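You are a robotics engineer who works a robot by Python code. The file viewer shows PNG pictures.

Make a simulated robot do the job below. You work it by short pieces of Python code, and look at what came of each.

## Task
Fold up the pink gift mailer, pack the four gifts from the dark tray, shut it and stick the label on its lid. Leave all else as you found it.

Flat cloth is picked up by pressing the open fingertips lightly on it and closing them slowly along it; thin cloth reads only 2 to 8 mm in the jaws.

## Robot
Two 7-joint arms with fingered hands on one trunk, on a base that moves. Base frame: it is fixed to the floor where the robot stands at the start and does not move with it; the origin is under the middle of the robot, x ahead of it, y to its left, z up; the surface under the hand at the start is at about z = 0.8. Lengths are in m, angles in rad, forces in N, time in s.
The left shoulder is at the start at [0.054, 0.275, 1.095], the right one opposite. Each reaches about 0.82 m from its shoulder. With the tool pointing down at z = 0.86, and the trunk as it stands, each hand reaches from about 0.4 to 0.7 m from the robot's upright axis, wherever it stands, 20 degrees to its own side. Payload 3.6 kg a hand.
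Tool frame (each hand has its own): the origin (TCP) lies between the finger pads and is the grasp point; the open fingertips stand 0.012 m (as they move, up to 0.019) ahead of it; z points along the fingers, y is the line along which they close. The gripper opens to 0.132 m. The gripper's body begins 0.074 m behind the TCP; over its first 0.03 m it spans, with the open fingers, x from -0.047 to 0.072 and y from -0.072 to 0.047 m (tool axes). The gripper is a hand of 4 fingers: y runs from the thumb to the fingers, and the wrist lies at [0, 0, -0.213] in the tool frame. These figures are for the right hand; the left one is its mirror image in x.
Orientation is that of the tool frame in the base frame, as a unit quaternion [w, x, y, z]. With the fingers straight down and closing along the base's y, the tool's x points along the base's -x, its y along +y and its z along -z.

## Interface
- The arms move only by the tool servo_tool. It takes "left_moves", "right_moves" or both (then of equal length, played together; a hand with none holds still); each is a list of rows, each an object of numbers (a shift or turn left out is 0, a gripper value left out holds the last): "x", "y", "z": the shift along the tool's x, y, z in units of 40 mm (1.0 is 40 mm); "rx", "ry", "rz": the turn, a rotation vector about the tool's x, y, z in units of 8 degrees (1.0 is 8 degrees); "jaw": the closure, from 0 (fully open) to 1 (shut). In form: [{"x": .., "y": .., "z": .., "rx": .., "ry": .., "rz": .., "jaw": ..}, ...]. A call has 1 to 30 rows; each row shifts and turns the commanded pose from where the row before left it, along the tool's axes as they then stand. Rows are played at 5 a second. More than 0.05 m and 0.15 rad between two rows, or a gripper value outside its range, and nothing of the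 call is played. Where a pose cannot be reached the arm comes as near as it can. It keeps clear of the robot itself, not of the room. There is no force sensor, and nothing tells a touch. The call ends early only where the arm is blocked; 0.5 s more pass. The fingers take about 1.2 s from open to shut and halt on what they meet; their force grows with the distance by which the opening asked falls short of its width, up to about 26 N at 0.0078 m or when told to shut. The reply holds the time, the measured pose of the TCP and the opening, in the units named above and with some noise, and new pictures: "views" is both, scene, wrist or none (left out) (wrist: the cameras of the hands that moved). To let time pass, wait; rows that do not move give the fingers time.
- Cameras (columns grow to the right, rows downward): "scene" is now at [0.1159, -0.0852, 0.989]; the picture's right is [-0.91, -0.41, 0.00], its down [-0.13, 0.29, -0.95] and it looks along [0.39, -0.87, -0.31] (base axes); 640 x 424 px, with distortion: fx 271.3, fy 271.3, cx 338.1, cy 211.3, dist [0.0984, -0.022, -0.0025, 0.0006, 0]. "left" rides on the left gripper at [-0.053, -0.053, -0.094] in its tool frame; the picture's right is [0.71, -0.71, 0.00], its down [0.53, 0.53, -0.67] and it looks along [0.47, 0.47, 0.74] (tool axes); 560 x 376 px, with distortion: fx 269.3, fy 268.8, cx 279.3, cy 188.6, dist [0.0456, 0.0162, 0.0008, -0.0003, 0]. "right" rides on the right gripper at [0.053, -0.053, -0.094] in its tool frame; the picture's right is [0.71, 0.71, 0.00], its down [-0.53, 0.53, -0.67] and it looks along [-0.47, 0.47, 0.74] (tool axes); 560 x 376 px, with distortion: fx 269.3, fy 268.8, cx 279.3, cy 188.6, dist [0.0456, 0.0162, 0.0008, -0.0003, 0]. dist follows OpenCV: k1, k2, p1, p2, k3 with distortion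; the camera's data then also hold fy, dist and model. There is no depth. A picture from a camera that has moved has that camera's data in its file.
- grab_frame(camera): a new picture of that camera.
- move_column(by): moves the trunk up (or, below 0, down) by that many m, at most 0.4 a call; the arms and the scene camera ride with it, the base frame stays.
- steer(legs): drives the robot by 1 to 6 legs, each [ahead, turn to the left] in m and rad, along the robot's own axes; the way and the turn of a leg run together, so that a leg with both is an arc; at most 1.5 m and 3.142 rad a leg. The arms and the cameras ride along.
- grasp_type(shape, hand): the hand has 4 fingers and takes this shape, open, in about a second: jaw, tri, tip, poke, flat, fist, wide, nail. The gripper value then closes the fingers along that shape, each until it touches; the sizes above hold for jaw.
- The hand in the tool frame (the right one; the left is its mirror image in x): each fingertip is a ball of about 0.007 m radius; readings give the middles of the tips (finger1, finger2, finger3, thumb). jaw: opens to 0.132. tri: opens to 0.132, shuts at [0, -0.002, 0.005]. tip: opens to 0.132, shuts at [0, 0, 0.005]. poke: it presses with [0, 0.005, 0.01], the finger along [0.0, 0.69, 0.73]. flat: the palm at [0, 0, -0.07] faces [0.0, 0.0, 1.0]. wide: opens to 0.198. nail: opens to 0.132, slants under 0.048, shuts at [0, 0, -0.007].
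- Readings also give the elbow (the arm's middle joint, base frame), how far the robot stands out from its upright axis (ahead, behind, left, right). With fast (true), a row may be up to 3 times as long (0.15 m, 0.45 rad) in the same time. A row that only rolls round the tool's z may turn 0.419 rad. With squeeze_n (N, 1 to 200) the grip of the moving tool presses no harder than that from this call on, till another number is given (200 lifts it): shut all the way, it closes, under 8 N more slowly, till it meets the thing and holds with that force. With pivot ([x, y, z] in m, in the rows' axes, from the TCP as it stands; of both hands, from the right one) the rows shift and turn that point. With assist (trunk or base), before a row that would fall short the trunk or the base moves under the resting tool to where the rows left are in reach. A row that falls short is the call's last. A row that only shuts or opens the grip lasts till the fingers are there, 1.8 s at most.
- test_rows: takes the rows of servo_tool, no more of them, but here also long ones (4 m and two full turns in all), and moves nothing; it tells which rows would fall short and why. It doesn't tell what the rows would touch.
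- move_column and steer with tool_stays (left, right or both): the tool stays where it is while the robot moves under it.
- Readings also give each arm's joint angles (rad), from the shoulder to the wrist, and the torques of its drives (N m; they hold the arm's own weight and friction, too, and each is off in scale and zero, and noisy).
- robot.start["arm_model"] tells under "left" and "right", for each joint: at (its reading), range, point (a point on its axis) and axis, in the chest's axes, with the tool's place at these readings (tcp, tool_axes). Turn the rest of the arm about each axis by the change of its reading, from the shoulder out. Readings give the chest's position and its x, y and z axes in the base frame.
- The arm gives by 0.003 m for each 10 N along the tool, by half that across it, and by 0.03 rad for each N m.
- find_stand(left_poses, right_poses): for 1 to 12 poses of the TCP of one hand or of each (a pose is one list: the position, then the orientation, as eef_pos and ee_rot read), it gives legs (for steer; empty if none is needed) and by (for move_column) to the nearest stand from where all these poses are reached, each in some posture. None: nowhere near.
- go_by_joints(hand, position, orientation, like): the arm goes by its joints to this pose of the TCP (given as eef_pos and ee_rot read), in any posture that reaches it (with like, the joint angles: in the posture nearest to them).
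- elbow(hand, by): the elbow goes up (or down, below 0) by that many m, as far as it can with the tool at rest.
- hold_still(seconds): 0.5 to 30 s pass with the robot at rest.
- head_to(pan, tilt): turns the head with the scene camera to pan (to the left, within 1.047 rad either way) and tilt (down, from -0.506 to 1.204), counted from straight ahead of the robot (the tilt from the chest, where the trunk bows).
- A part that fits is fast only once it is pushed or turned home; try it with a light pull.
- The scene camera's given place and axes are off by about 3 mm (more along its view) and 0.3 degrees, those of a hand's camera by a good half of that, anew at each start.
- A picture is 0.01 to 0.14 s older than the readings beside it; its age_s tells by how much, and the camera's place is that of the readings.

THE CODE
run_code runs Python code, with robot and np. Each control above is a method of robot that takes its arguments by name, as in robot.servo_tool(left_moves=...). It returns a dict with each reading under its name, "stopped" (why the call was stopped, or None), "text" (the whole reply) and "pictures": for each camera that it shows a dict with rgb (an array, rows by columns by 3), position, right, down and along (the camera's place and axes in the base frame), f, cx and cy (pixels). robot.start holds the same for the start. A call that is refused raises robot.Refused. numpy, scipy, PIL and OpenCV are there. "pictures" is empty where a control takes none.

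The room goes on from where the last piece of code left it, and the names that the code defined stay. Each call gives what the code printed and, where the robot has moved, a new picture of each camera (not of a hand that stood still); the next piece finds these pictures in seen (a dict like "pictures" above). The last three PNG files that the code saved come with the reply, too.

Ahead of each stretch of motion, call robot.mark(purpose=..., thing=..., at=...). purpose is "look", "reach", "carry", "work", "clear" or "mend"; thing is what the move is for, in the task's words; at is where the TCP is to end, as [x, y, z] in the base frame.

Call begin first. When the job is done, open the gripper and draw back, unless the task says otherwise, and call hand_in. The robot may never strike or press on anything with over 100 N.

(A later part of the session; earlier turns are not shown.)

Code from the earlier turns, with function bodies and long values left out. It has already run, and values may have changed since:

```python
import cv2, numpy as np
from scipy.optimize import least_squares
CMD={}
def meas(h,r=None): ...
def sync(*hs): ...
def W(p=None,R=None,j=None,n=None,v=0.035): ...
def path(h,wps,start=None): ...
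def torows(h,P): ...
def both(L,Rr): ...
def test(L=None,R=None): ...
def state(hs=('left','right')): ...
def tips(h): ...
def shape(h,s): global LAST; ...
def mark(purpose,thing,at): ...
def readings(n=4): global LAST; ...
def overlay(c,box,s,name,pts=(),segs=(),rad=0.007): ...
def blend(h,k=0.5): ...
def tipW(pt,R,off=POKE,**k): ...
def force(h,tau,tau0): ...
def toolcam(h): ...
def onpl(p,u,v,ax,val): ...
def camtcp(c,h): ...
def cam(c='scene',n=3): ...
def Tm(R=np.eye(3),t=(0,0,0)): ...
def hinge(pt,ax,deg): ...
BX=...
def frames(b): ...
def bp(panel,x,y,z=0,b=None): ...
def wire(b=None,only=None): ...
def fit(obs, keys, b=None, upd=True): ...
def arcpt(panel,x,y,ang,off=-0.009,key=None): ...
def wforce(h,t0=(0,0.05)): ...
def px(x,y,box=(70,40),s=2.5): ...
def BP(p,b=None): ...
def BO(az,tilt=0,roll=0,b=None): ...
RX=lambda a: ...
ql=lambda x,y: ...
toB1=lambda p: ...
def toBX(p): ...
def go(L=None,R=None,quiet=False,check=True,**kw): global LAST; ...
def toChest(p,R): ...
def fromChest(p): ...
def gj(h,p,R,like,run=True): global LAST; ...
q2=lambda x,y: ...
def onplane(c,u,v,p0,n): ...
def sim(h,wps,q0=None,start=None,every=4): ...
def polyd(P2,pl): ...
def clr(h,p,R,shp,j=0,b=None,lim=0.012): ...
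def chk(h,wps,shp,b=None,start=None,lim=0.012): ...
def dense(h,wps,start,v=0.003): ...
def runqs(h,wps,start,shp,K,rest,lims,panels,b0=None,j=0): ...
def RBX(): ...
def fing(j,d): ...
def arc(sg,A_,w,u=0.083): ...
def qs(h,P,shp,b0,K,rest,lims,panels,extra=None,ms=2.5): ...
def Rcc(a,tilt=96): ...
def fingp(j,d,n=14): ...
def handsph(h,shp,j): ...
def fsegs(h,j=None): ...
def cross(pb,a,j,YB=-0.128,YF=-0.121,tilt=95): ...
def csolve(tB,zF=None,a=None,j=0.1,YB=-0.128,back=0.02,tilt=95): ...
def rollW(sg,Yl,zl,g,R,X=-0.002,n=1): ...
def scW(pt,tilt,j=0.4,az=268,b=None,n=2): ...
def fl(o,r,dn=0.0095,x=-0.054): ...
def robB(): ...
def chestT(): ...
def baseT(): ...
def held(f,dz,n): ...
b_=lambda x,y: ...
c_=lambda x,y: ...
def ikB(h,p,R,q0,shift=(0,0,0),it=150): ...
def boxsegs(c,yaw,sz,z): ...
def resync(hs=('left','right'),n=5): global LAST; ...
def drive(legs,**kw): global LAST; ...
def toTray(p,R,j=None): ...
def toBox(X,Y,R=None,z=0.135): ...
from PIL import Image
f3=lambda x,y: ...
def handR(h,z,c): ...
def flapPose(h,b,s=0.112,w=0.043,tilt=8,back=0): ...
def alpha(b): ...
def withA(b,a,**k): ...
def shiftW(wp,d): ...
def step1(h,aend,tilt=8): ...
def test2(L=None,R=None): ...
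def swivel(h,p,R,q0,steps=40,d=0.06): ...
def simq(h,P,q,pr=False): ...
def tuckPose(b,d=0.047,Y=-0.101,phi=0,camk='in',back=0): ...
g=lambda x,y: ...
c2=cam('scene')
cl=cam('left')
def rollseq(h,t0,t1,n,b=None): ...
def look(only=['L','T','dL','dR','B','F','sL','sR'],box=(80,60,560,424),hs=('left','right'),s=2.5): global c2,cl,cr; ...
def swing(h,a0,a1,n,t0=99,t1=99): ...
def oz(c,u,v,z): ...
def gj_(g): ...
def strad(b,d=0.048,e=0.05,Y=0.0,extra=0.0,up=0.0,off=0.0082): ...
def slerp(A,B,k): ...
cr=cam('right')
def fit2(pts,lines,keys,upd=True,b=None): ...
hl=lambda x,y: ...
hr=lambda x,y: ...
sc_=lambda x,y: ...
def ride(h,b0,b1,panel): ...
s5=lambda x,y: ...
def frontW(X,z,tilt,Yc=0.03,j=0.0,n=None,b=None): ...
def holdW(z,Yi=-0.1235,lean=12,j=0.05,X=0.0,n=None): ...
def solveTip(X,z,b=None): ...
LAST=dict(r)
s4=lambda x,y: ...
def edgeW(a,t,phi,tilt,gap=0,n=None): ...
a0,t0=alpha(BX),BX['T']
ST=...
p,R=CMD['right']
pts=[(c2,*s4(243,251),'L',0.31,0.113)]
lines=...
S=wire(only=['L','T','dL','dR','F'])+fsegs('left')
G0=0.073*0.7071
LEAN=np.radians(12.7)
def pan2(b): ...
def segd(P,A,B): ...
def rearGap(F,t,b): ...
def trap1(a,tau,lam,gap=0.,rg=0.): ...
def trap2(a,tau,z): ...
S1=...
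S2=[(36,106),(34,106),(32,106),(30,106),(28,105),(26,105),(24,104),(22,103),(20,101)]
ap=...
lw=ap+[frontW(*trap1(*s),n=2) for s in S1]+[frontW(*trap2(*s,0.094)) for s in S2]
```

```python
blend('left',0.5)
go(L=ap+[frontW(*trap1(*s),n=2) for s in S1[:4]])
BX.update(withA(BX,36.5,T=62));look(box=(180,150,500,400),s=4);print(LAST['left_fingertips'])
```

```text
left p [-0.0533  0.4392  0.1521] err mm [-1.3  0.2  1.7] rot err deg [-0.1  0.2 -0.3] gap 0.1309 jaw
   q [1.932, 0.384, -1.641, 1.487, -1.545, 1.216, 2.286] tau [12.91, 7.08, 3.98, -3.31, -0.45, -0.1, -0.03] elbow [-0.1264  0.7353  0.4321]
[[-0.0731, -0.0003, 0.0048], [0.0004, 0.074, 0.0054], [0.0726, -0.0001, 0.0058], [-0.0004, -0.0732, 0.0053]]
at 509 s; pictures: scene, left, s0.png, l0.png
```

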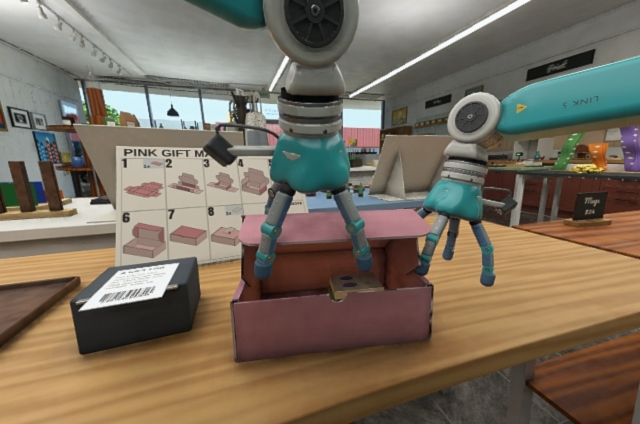

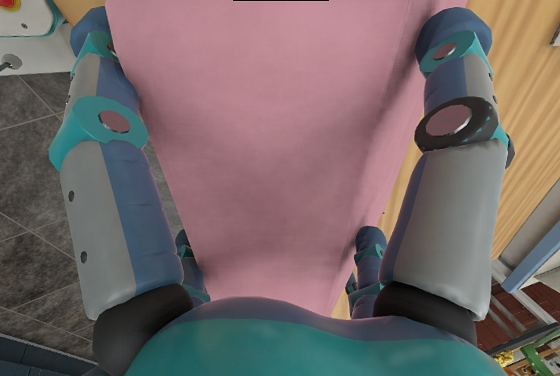

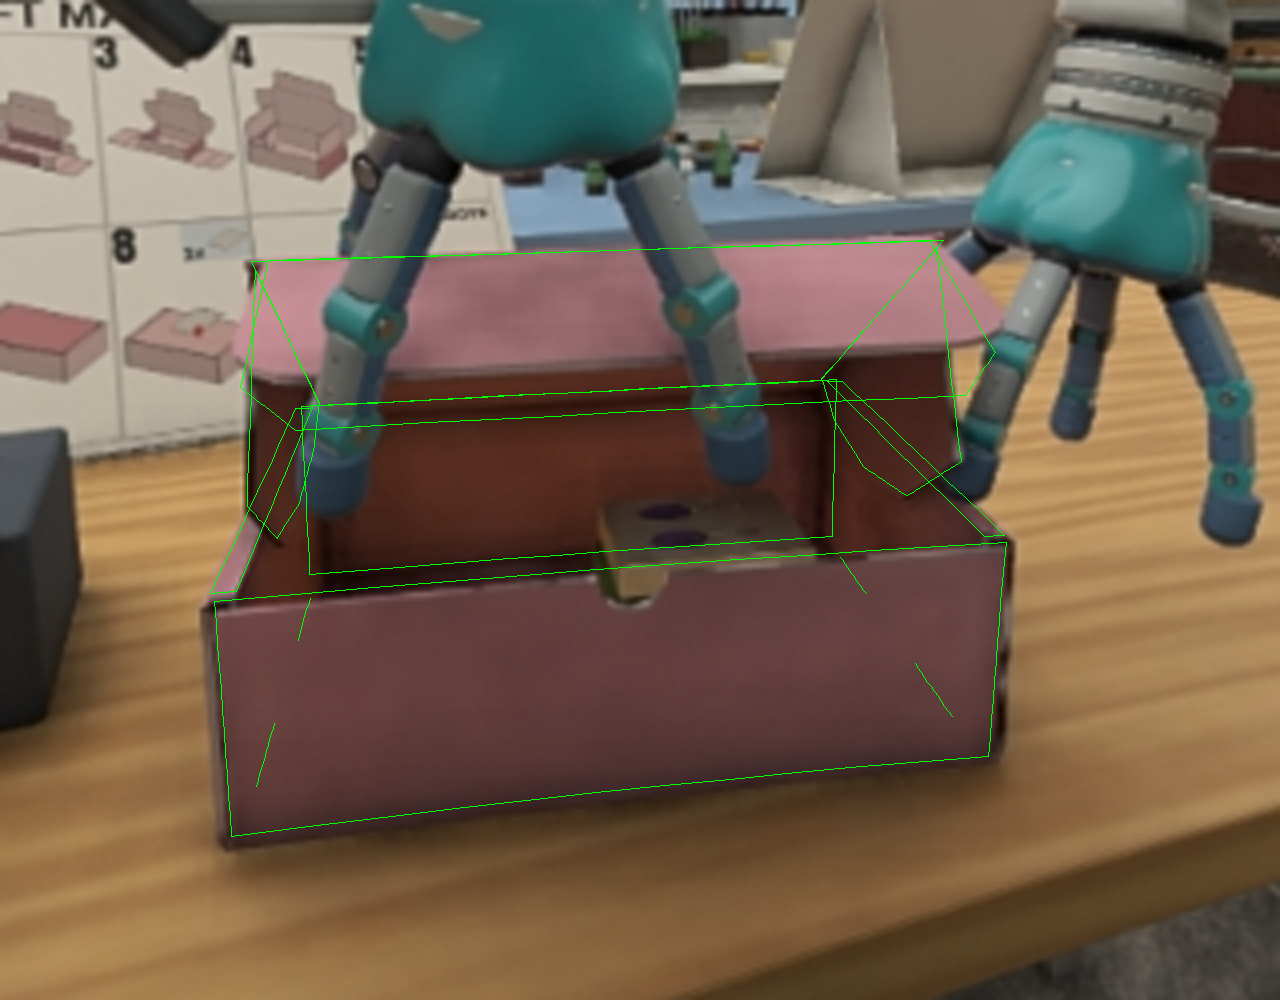

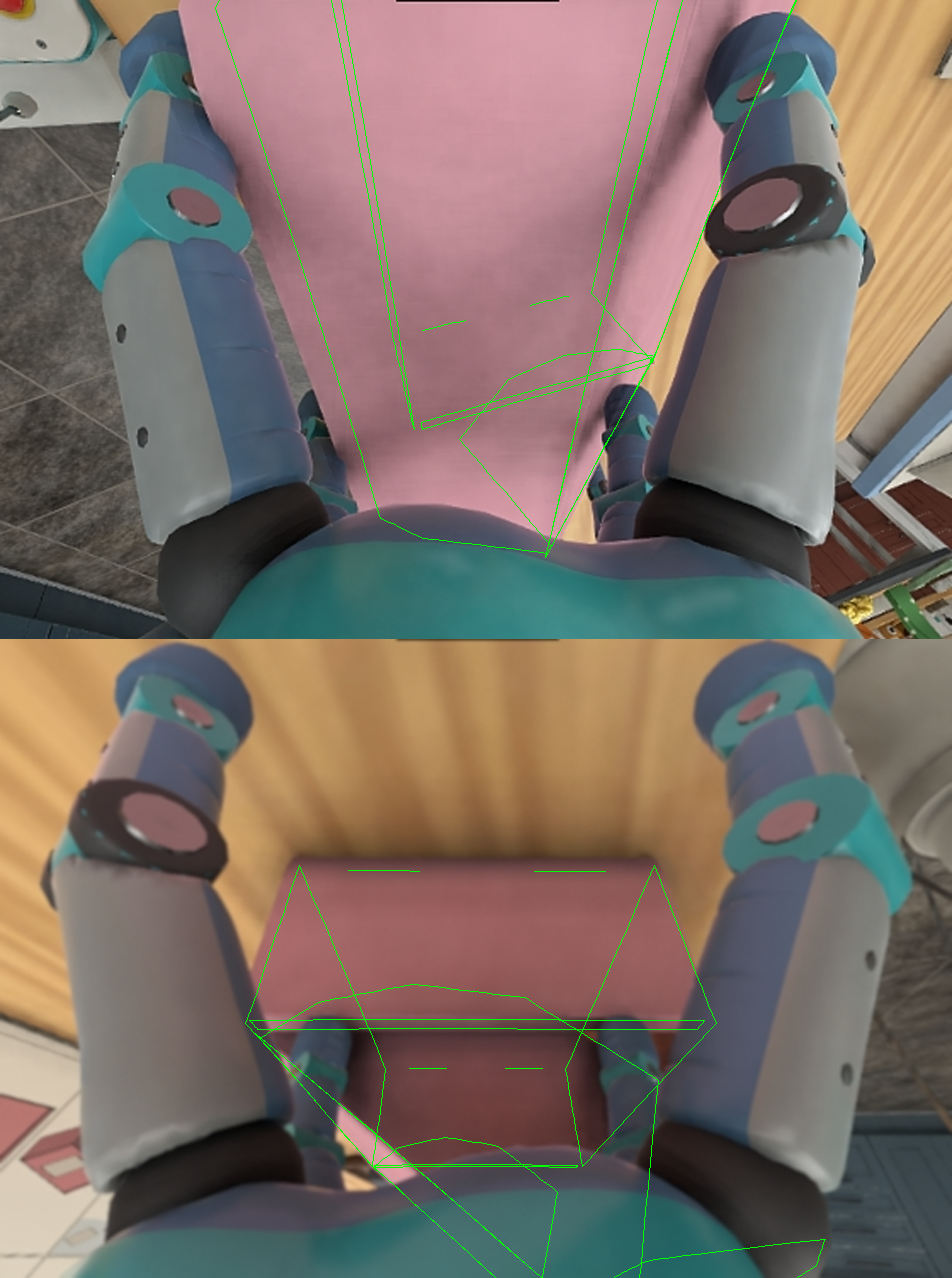

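```python
go(L=[frontW(*trap1(*s),n=2) for s in S1[4:8]])
BX.update(withA(BX,37.6,T=93));look(box=(180,150,500,400),s=4);print(LAST['left_fingertips'])
```

```text
left p [-0.0316  0.435   0.1344] err mm [-3.2  1.9  4.8] rot err deg [ 0.  -0.9 -0.4] gap 0.1311 jaw
   q [1.929, 0.356, -1.717, 1.511, -1.73, 1.148, 2.409] tau [11.9, 7.2, 2.82, -4.08, -0.36, -0.31, 0.18] elbow [-0.1305  0.7274  0.4241]
[[-0.0717, 0.0, 0.0047], [0.0001, 0.0742, 0.0047], [0.0744, 0.0003, 0.0034], [0.0, -0.074, 0.004]]
at 511 s; pictures: scene, left, s0.png, l0.png
```

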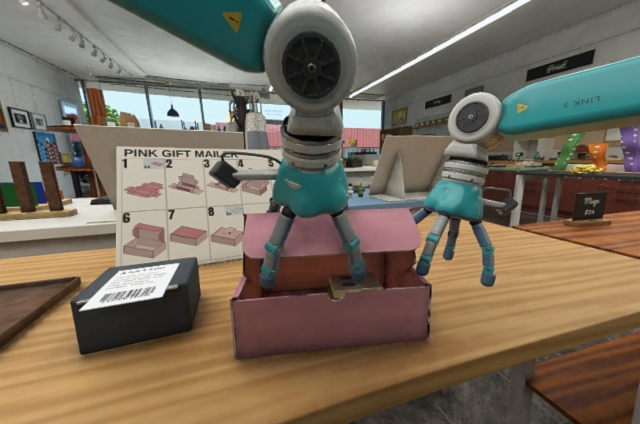

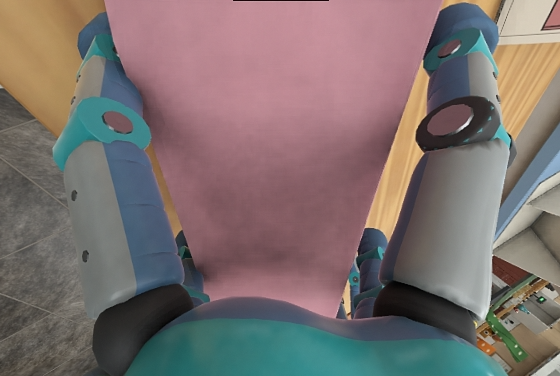

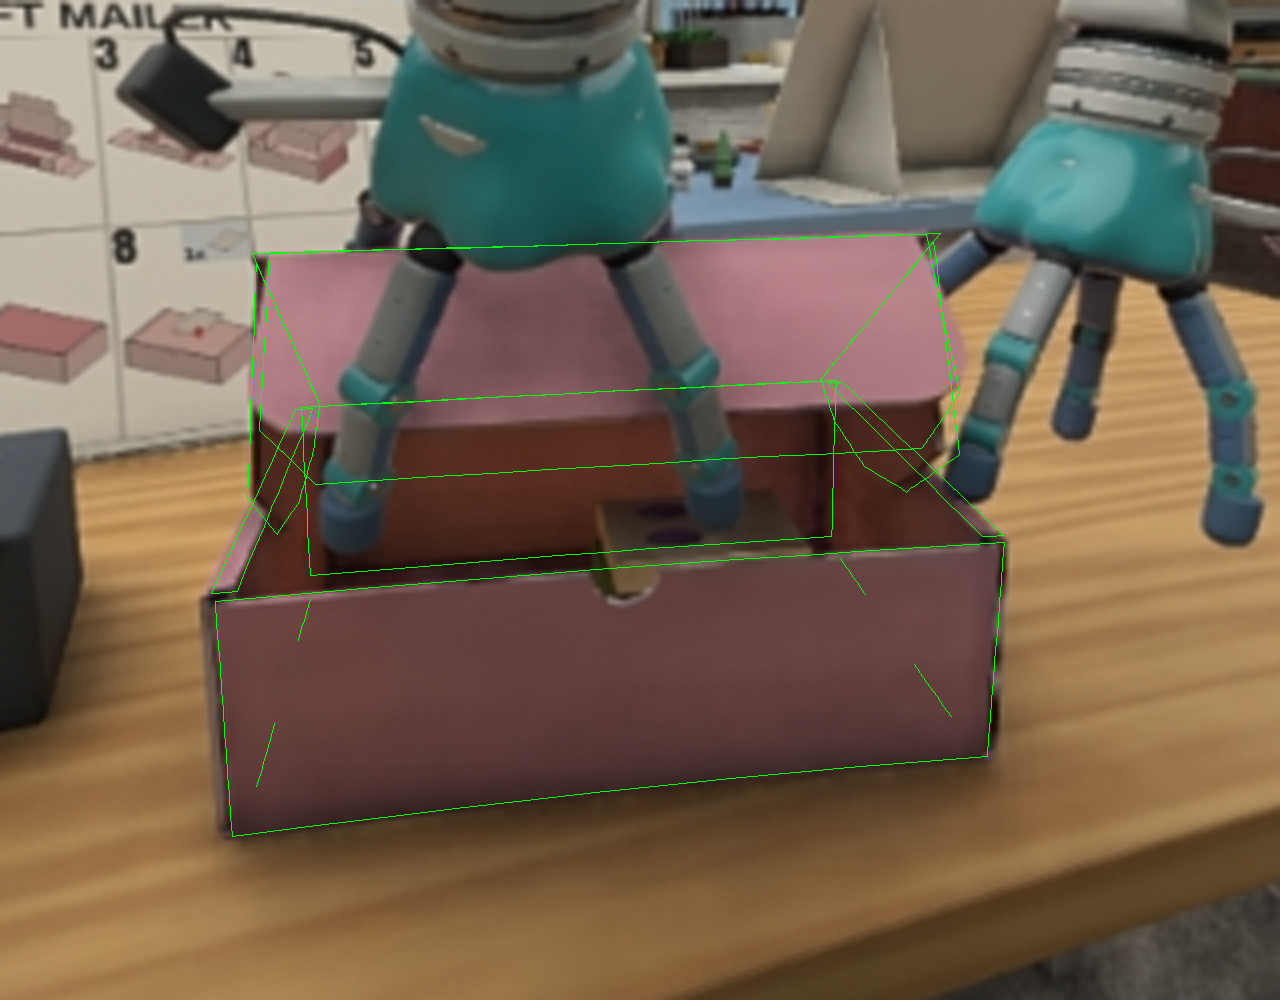

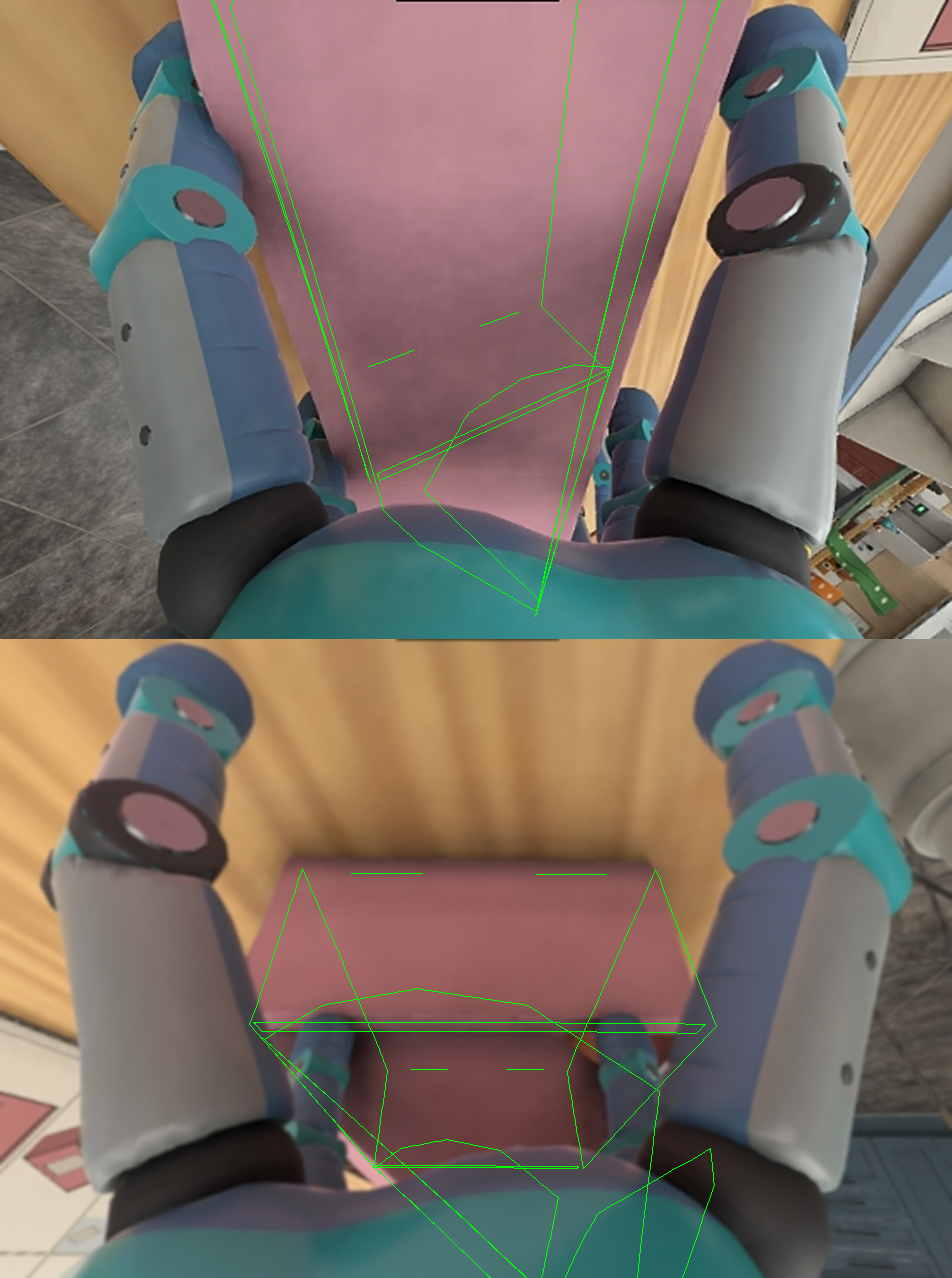

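```python
pts=[(c2,*s4(255,258),'L',0.31,0.113),(c2,*s4(930,235),'L',0.31,-0.113),(c2,*s4(208,598),'F',-0.157,0.121),(c2,*s4(1000,541),'F',-0.157,-0.121),
 (cr,*hr(292,858),'oR',0.081,-0.123),(cr,*hr(650,858),'oR',-0.081,-0.123)]
lines=[(cl,*hl(185,45),'T',(0.383,-0.092),(0.383,0.092)),(cl,*hl(290,335),'T',(0.383,-0.092),(0.383,0.092)),
(c2,*s4(550,425),'T',(0.383,-0.092),(0.383,0.092)),(c2,*s4(850,405),'T',(0.383,-0.092),(0.383,0.092)),
(cl,*hl(745,30),'L',(0.31,-0.113),(0.31,0.113)),(cl,*hl(590,470),'L',(0.31,-0.113),(0.31,0.113)),
(cr,*hr(345,1140),'L',(0.157,-0.113),(0.31,-0.113)),(cr,*hr(385,1176),'L',(0.157,-0.113),(0.31,-0.113))]
b2=fit2(pts,lines,['x','y','th','B','L','T'],upd=False,b=withA(BX,39,T=77))
S=wire(b2,only=['L','T','dL','dR','F','oR','B']);overlay(c2,(180,150,500,400),4,'s0.png',segs=S)
Image.fromarray(np.vstack([overlay(cl,(0,0,560,376),1.7,None,segs=S),overlay(cr,(0,0,560,376),1.7,None,segs=S)])).save('l0.png')
print(BX['x'],BX['y'],BX['th'],pan2(b2),[toBX(t) for t in tips('left')],wforce('left'));print(clr('left',*meas('left'),'jaw',0,b2,0.02))
```

```text
{'x': 0.0104, 'y': 0.3919, 'th': -15.0, 'B': 83.0, 'L': 59.7, 'T': 67.6} alpha 37.2 res [ 1.3 -2.1 -0.6 -0.7  2.2 -1.4 -0.2 -0.3 -0.8  2.5  3.8  5.5  0.1 -1.9 -3.4 -1.8  2.1 -2.   1.1  0.8]
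0.0068 0.3932 -14.2 [array([0.0922, 0.0794]), array([-0.0296,  0.172 ]), array([-0.0925,  0.135 ])] [array([-0.0897,  0.0822,  0.1067]), array([-0.092 , -0.021 ,  0.1055]), array([-0.    , -0.0222,  0.1557]), array([0.001 , 0.0829, 0.1556])] [-1.057   2.1222 -0.8228]
{'F': ('f2tip', 20), 'L': ('thtip', -5), 'T': ('f2', -1)}
at 511 s; pictures: s0.png, l0.png
```

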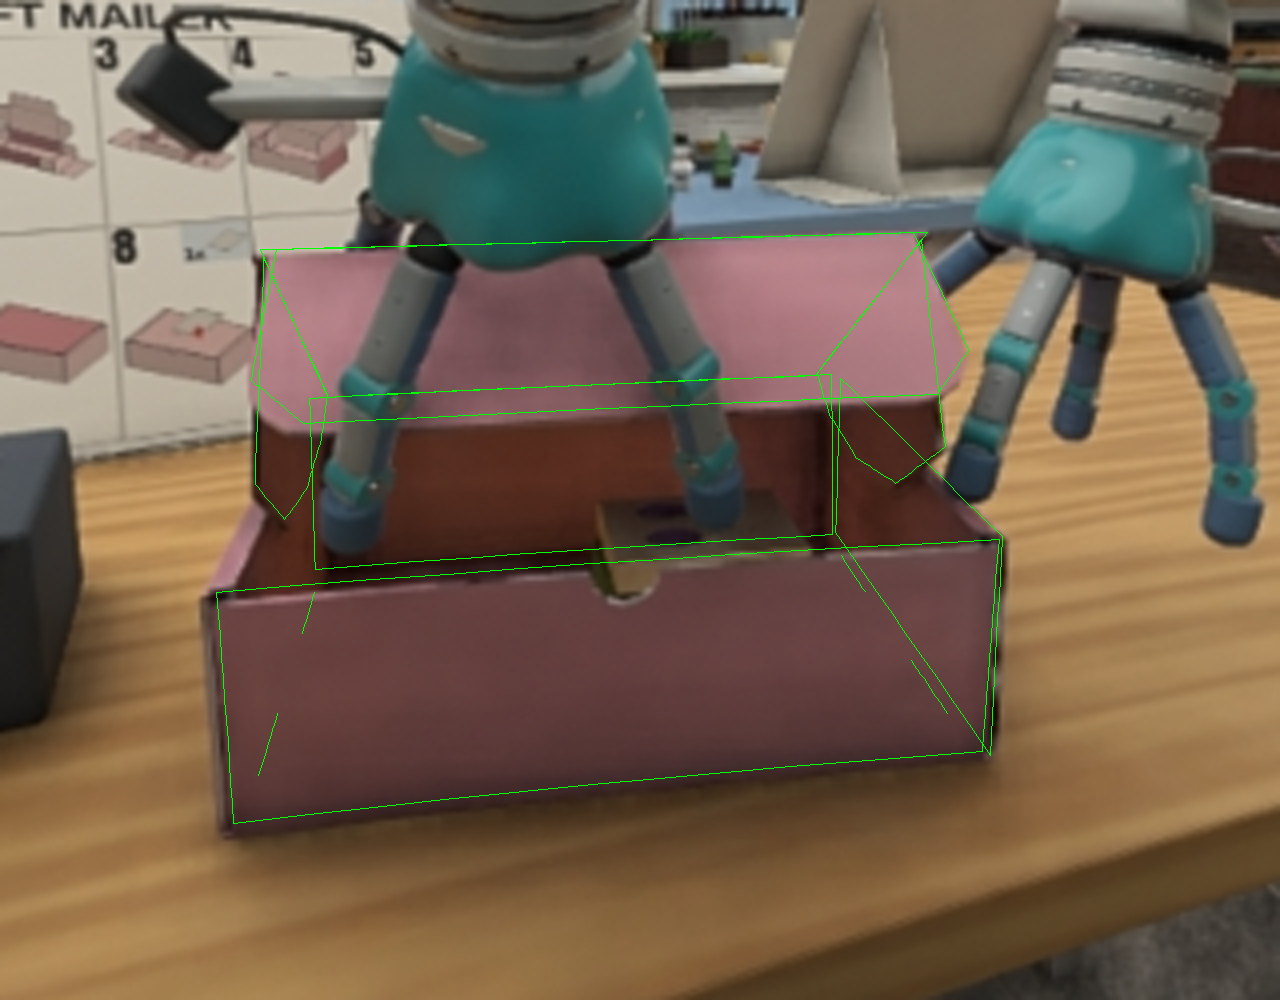

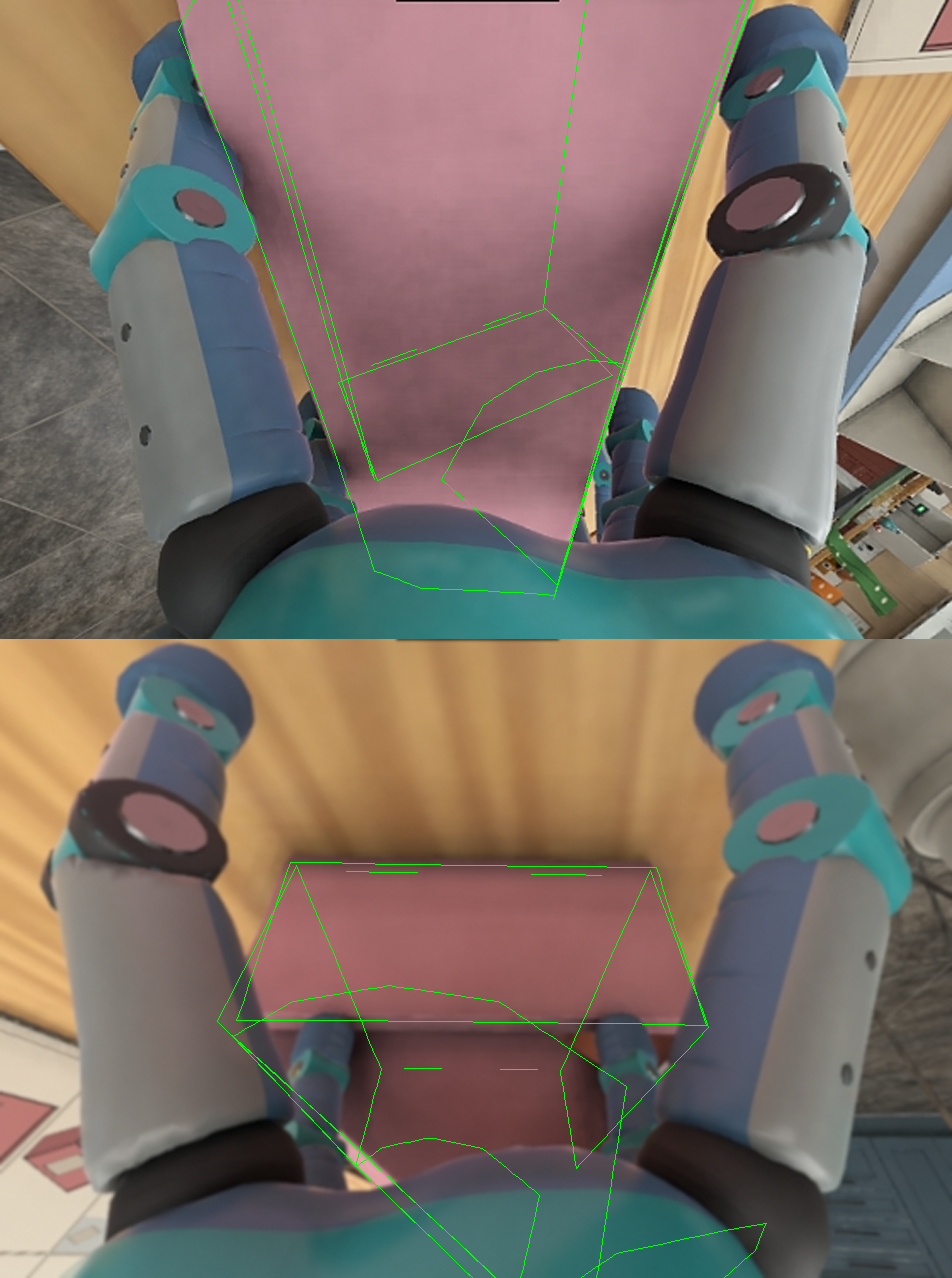

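```python
BX.update(b2);BX.update(x=0.0097,y=0.3922,th=-14.8,B=85.5)
S1=[(39.5,74,.028),(40.5,80,.028),(42,87,.0285),(43.3,94,.029),(44.5,101,.029),(45.5,107,.029)]
for s in S1:
    X,z,t=trap1(*s,rg=0.0015);w=frontW(X,z,t);print(s,np.round([X,z,t],4),'delta',round(s[1]-s[0]-t+12.7),toBX(w['p']),clr('left',w['p'],w['R'],'jaw',0,withA(BX,s[0],T=s[1]),0.012))
print(toBX(meas('left')[0]),toBX(CMD['left'][0]))
lw=[frontW(*trap1(*s,rg=0.0015),n=2) for s in S1];print(test2(L=lw))
go(L=lw[:3]);BX.update(withA(BX,42,T=87));look(box=(180,150,500,400),s=4);print(LAST['left_fingertips'])
```

```text
(39.5, 74, 0.028) [-0.0894  0.1069 35.4836] delta 12 [-0.0502  0.03    0.141 ] {'L': ('thtip', 1), 'T': ('f1', 1)}
(40.5, 80, 0.028) [-0.0832  0.104  36.6031] delta 16 [-0.0448  0.03    0.1388] {'L': ('thtip', 1), 'T': ('f1', 1)}
(42, 87, 0.0285) [-0.0756  0.1013 36.688 ] delta 21 [-0.0372  0.03    0.1362] {'L': ('th', 0), 'T': ('f3', 0)}
(43.3, 94, 0.029) [-0.0683  0.0985 35.5535] delta 28 [-0.0292  0.03    0.1326] {'L': ('th', -2), 'T': ('f3', -2)}
(44.5, 101, 0.029) [-0.0615  0.0962 32.8537] delta 36 [-0.0209  0.03    0.1285] {'L': ('f3', -3), 'T': ('f3', -3)}
(45.5, 107, 0.029) [-0.0559  0.0947 29.605 ] delta 45 [-0.0135  0.03    0.1246] {'L': ('th', -2), 'T': ('f3', -2)}
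[-0.0509  0.0308  0.1344] [-0.0472  0.0298  0.1296]
every row is in reach
left p [-0.0188  0.4314  0.1366] err mm [-0.1  0.7  0.4] rot err deg [-0.  -0.1 -0.3] gap 0.1314 jaw
   q [1.951, 0.354, -1.77, 1.587, -1.915, 1.127, 2.562] tau [13.16, 7.21, 3.96, -4.16, -0.58, -0.01, 0.04] elbow [-0.1297  0.7286  0.429 ]
[[-0.0739, 0.0, 0.0062], [0.0, 0.0724, 0.0064], [0.0734, -0.0004, 0.005], [-0.0001, -0.0728, 0.0049]]
at 513 s; pictures: scene, left, s0.png, l0.png
```

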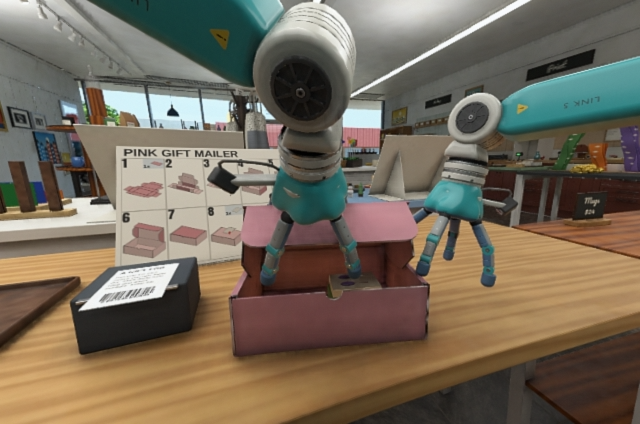

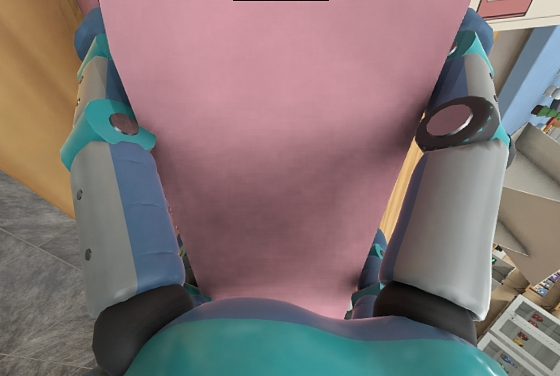

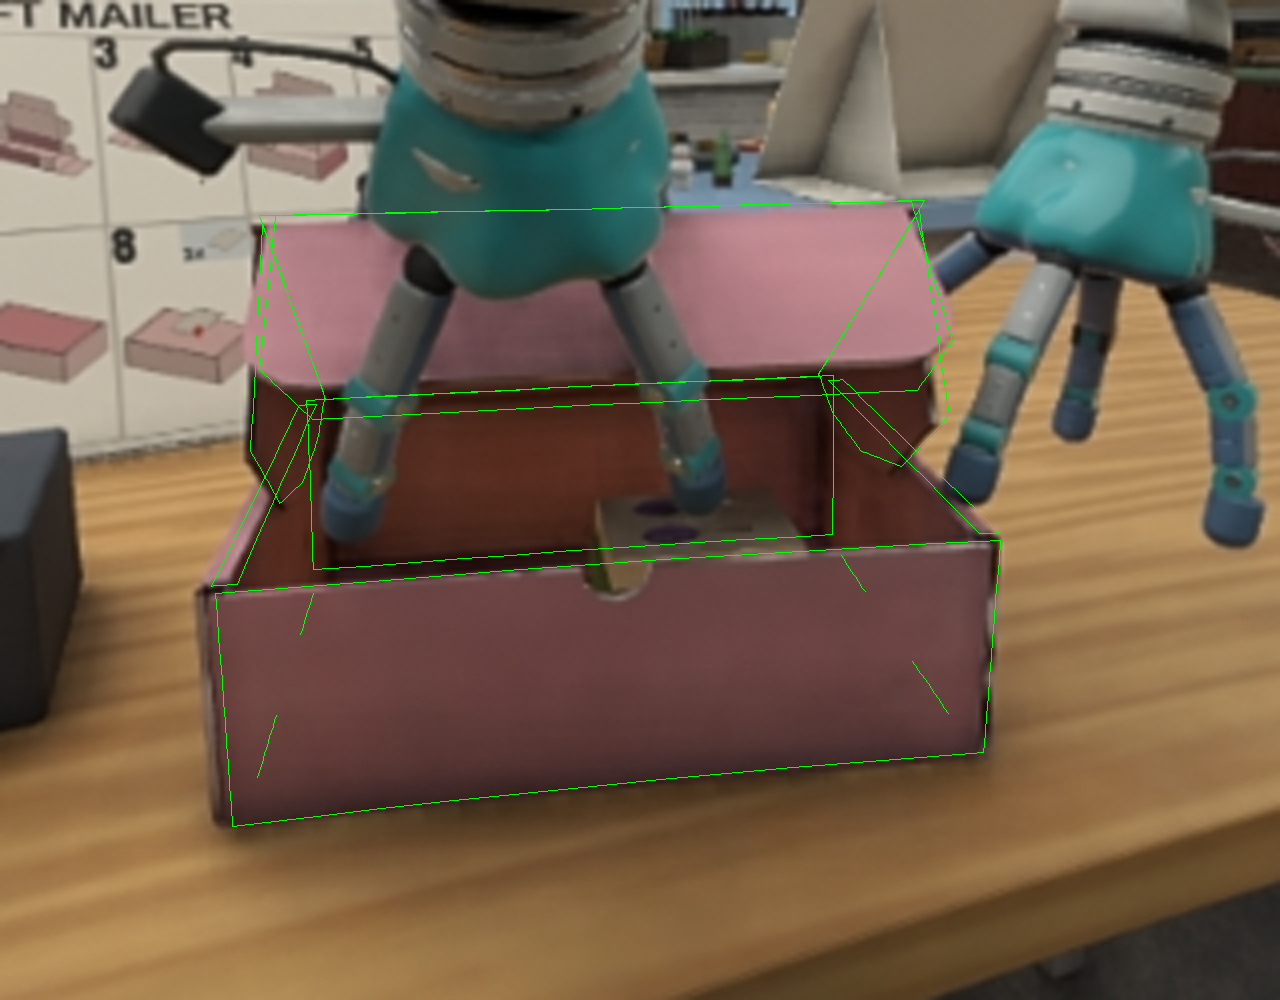

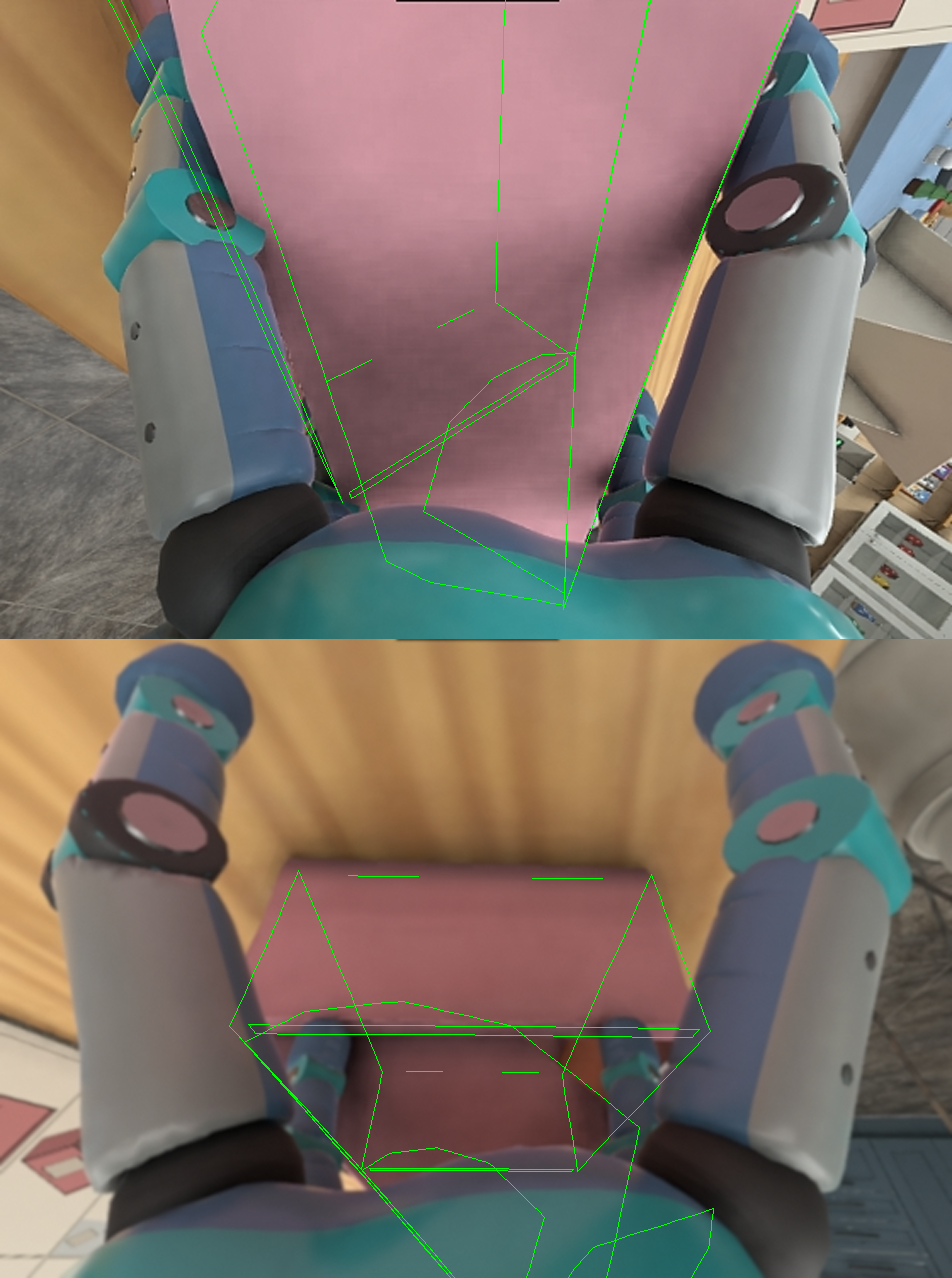

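```python
def offc(c,du,dv): return dict(c,cx=c['cx']+du,cy=c['cy']+dv)
c2o=offc(c2,-0.8,1.5)
pts=[(c2o,*s4(253,228),'L',0.31,0.113),(c2o,*s4(920,206),'L',0.31,-0.113),(c2o,*s4(203,590),'F',-0.157,0.121),(c2o,*s4(992,545),'F',-0.157,-0.121),(c2o,*s4(222,824),'F',-0.079,0.121),(c2o,*s4(980,757),'F',-0.079,-0.121),
 (cr,*hr(290,858),'oR',0.081,-0.123),(cr,*hr(650,866),'oR',-0.081,-0.123)]
lines=[(cl,*hl(175,45),'T',(0.383,-0.092),(0.383,0.092)),(cl,*hl(222,180),'T',(0.383,-0.092),(0.383,0.092)),
(c2o,*s4(550,380),'T',(0.383,-0.092),(0.383,0.092)),(c2o,*s4(850,365),'T',(0.383,-0.092),(0.383,0.092)),
(cl,*hl(785,30),'L',(0.31,-0.113),(0.31,0.113)),(cl,*hl(615,470),'L',(0.31,-0.113),(0.31,0.113)),
(cr,*hr(345,1170),'L',(0.157,-0.113),(0.31,-0.113))]
b2=fit2(pts,lines,['x','y','th','B','L','T'],upd=False,b=withA(BX,42,T=77))
S=wire(b2,only=['L','T','dL','dR','F','oR','sR','B']);overlay(c2o,(180,150,500,400),4,'s0.png',segs=S,pts=tips('right'))
overlay(cr,(130,110,430,330),4,'l0.png',segs=S,pts=tips('right'))
BX.update(b2)
print(pan2(b2),[toBX(t) for t in tips('left')]);print([toBX(t) for t in tips('right')]);print(clr('left',*meas('left'),'jaw',0,b2,0.02));state(['right'])
Q0=fingp(0,(1,0),41);CH=np.c_[Q0[:,0]*0.7071,0.005-Q0[:,2]];CR=np.interp(CH[:,1],[0,0.012,0.04,0.078],[0.007,0.0075,0.008,0.009])
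def hand2(F,t):
    u=np.array([np.cos(t),np.sin(t)]);v=np.array([-np.sin(t),np.cos(t)]);M=F+G0*u
    return M-CH[:,:1]*u+CH[:,1:]*v,M+CH[:,:1]*u+CH[:,1:]*v,M+np.linspace(-0.026,0.026,15)[:,None]*u+0.084*v
def sd(P,A,B):
    d=B-A;L_=np.linalg.norm(d);u=d/L_;s=np.clip((P-A)@u,0,L_);return np.linalg.norm(P-A-s[:,None]*u,axis=1)
def rearG(F,t,b):
    Hh,C,E=pan2(b);fr,re,pa=hand2(F,t);u=(Hh-C)/np.linalg.norm(Hh-C);n=np.array([-u[1],u[0]])
    d=np.where((re-C)@u>0,(re-C)@n,np.linalg.norm(re-C,axis=1))-CR-0.0012;i=d.argmin()
    dp=(pa[7]-C)@np.array([-np.sin(t),np.cos(t)])-0.009-0.0012
    return min(d[i],dp),('palm' if dp<d[i] else round(float(CH[i,1]),3))
def trap3(a,tau,lam,rg=0.):
    b=withA(BX,a,T=tau);E=pan2(b)[2]
    def F(t): e=t-LEAN;return E-0.0085*np.array([np.cos(e),np.sin(e)])-lam*np.array([-np.sin(e),np.cos(e)])
    ts=np.radians(np.arange(70,-10,-0.2));t=next(t for t in ts if rearG(F(t),t,b)[0]<rg);return F(t)[0],F(t)[1],np.degrees(t),rearG(F(t),t,b)[1]
for lam in (0.04,0.03,0.02,0.01):
    print(lam,[(tau,round(tau-45-trap3(45,tau,lam)[2]+12.7),trap3(45,tau,lam)[3]) for tau in (75,90,100,105,110,115)])
```

```text
{'x': 0.0123, 'y': 0.3916, 'th': -15.4, 'B': 82.2, 'L': 56.8, 'T': 70.7} alpha 41.0 res [ 1.6 -0.5 -1.1  1.4  2.2  0.9  0.1 -0.3  1.8 -0.2 -1.  -0.3 -0.6  4.4  2.1  3.9  1.4 -3.  -0.3  0.5 -0.5  1.5  0.3]
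[array([0.0896, 0.0793]), array([-0.0259,  0.1796]), array([-0.0893,  0.1434])] [array([-0.0789,  0.0822,  0.1004]), array([-0.0775, -0.0213,  0.1008]), array([ 0.0044, -0.0214,  0.1638]), array([0.0034, 0.0818, 0.1634])]
[array([-0.0494, -0.2227,  0.0644]), array([-0.0524, -0.1261,  0.086 ]), array([ 0.0467, -0.1236,  0.0875]), array([ 0.0479, -0.2191,  0.064 ])]
{'F': ('f1tip', 13), 'L': ('th', -2), 'T': ('f2', -2)}
right p [-0.0355  0.2242  0.0802] err mm [-0.9 -0.6  6.5] rot err deg [ 0.8 -0.5 -0.3] gap 0.1261 jaw
   q [1.365, 0.897, -1.285, 1.3, -1.393, 1.325, 1.429] tau [12.47, 4.18, 3.51, 0.09, -0.01, 0.03, -0.02] elbow [-0.3193  0.0849  0.3189]
0.04 [(75, 2, 0.025), (90, 2, 0.025), (100, 2, 0.025), (105, 3, 0.027), (110, 8, 0.032), (115, 13, 0.038)]
0.03 [(75, 12, 0.013), (90, 13, 0.029), (100, 13, 0.029), (105, 13, 0.029), (110, 13, 0.029), (115, 13, 0.029)]
0.02 [(75, 18, 0.0), (90, 30, 0.0), (100, 42, 0.0), (105, 48, 0.0), (110, 56, 0.0), (115, 63, 0.0)]
0.01 [(75, 25, 0.0), (90, 37, 0.0), (100, 49, 0.0), (105, 55, 0.0), (110, 62, 0.0), (115, 70, 0.0)]
at 513 s; pictures: s0.png, l0.png
```

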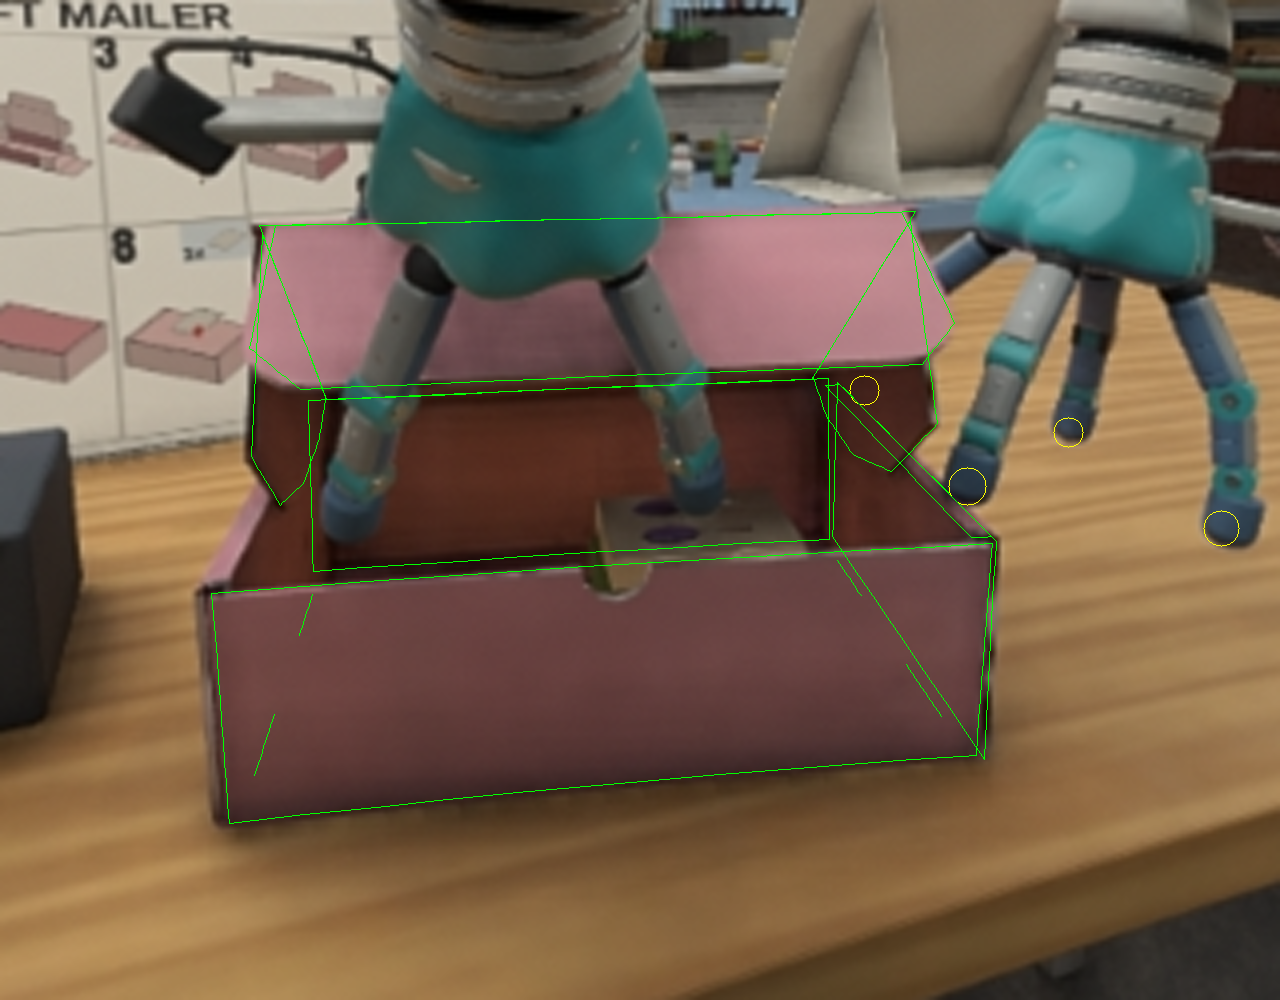

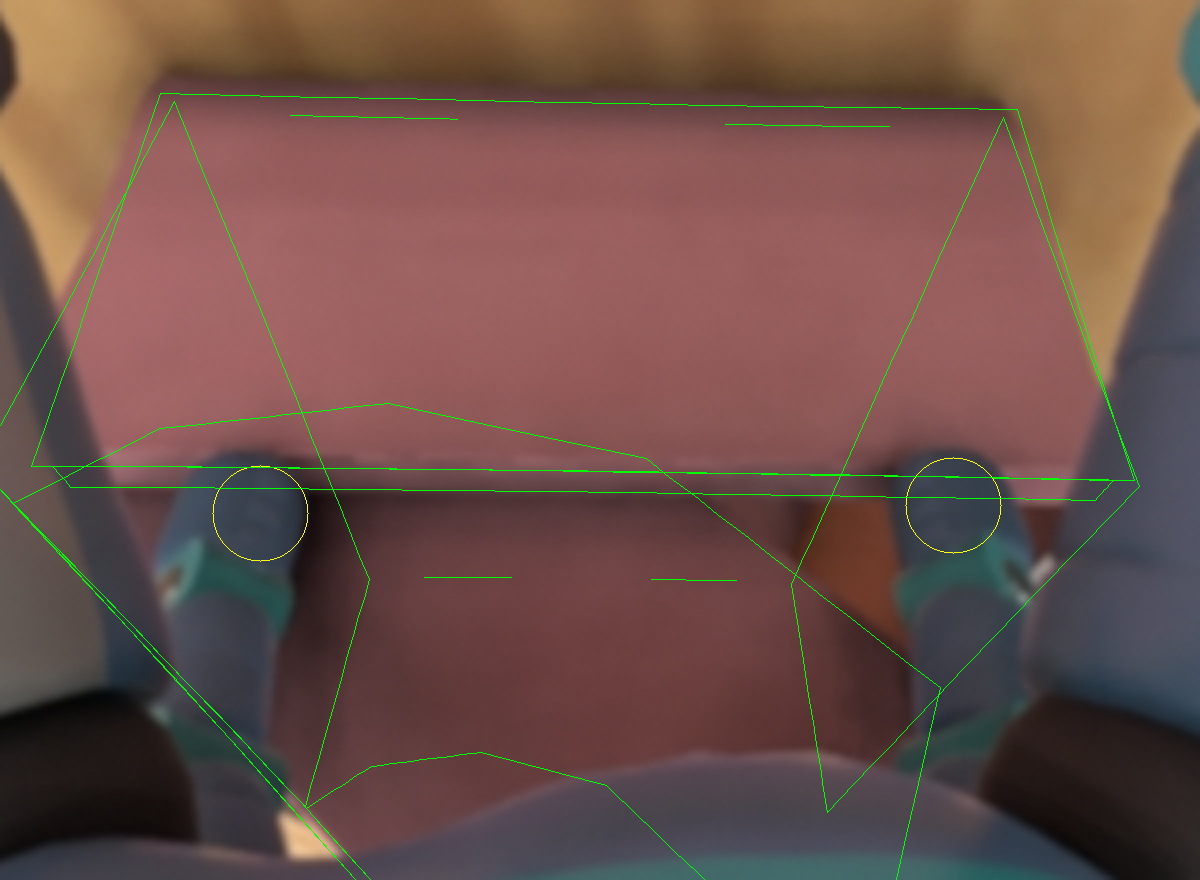

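```python
def gofj(j): return (0.073-0.066*j-0.012*j*(1-j))*0.7071
def rearW(X,z,tilt,j=0.55,Yc=0.0,n=None):
    g=gofj(j);t=np.radians(tilt);return frontW(X-2*g*np.cos(t),z-2*g*np.sin(t),tilt,Yc,j,n)
Qj=fingp(0.55,(1,0),3);LN=np.arctan2((Qj[1,0]-Qj[2,0])*0.7071,Qj[2,2]-Qj[1,2]);print(np.degrees(LN),Qj)
def back1(a,tau,lam,t,gap=0.,n=None):
    E=pan2(withA(BX,a,T=tau))[2];e=np.radians(t)-LN
    F=E-(0.0085+gap)*np.array([np.cos(e),np.sin(e)])-lam*np.array([-np.sin(e),np.cos(e)]);return rearW(F[0],F[1],t,n=n)
out=[rearW(-0.010,0.178,36,0,0.03,2),rearW(-0.028,0.197,34,0,0.028,2),rearW(-0.06,0.207,26,0.1,0.02,3),rearW(-0.11,0.205,12,0.4,0.008,4),rearW(-0.132,0.185,4,0.55,0,3)]
for b in (withA(BX,41,T=50),withA(BX,41,T=38,B=86),withA(BX,36,T=38,B=87)):
    print('--');chk('left',out,'jaw',b=b,lim=0.005)
SB=[(38,38,.015,2),(38,50,.015,2),(38,62,.015,3),(38,74,.015,4),(38,86,.015,5),(38,96,.015,7),(38,106,.015,9)]
for s in SB:
    w=back1(*s);print(s,toBX(w['p']),clr('left',w['p'],w['R'],'jaw',0.55,withA(BX,s[0],T=s[1]),0.015))
print(test2(L=out+[back1(*s) for s in SB]))
```

```text
20.292904009298034 [[ 0.037   0.     -0.073 ]
 [ 0.0541  0.     -0.034 ]
 [ 0.0337  0.      0.005 ]]
--
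left 0 [-0.047  0.03   0.144] {'L': ('thtip', -1), 'T': ('f2', 0)}
left 1 [-0.055  0.03   0.152] {'L': ('f3tip', 0), 'T': ('f3', 1)}
left 2 [-0.064  0.029  0.162] {'L': ('thtip', 2), 'T': ('f3tip', 2)}
--
left 0 [-0.047  0.03   0.144] {'T': ('f1', -9)}
left 1 [-0.055  0.03   0.152] {'T': ('f2', -5)}
left 2 [-0.064  0.029  0.162] {'T': ('f2', 1)}
--
left 0 [-0.047  0.03   0.144] {'T': ('f2', -7)}
left 1 [-0.055  0.03   0.152] {'T': ('f2', -7)}
left 2 [-0.064  0.029  0.162] {'T': ('f1', -7)}
left 3 [-0.074  0.028  0.172] {'T': ('f1', -9)}
left 4 [-0.084  0.025  0.179] {'T': ('f2tip', -5)}
(38, 38, 0.015, 2) [-0.1408  0.      0.1661] {'T': ('f3', 0)}
(38, 50, 0.015, 2) [-0.1392  0.      0.1509] {'T': ('f3', 0)}
(38, 62, 0.015, 3) [-0.1344 -0.      0.1357] {'T': ('f3', 0)}
(38, 74, 0.015, 4) [-0.1266  0.      0.1219] {'T': ('f3', 0)}
(38, 86, 0.015, 5) [-0.1162  0.      0.1099] {'T': ('f3', 0)}
(38, 96, 0.015, 7) [-0.1057  0.      0.101 ] {'F': ('f3tip', 10), 'T': ('f3', 0)}
(38, 106, 0.015, 9) [-0.094  0.     0.094] {'F': ('thtip', 10), 'T': ('f3', 0)}
every row is in reach
at 513 s; pictures: scene
```

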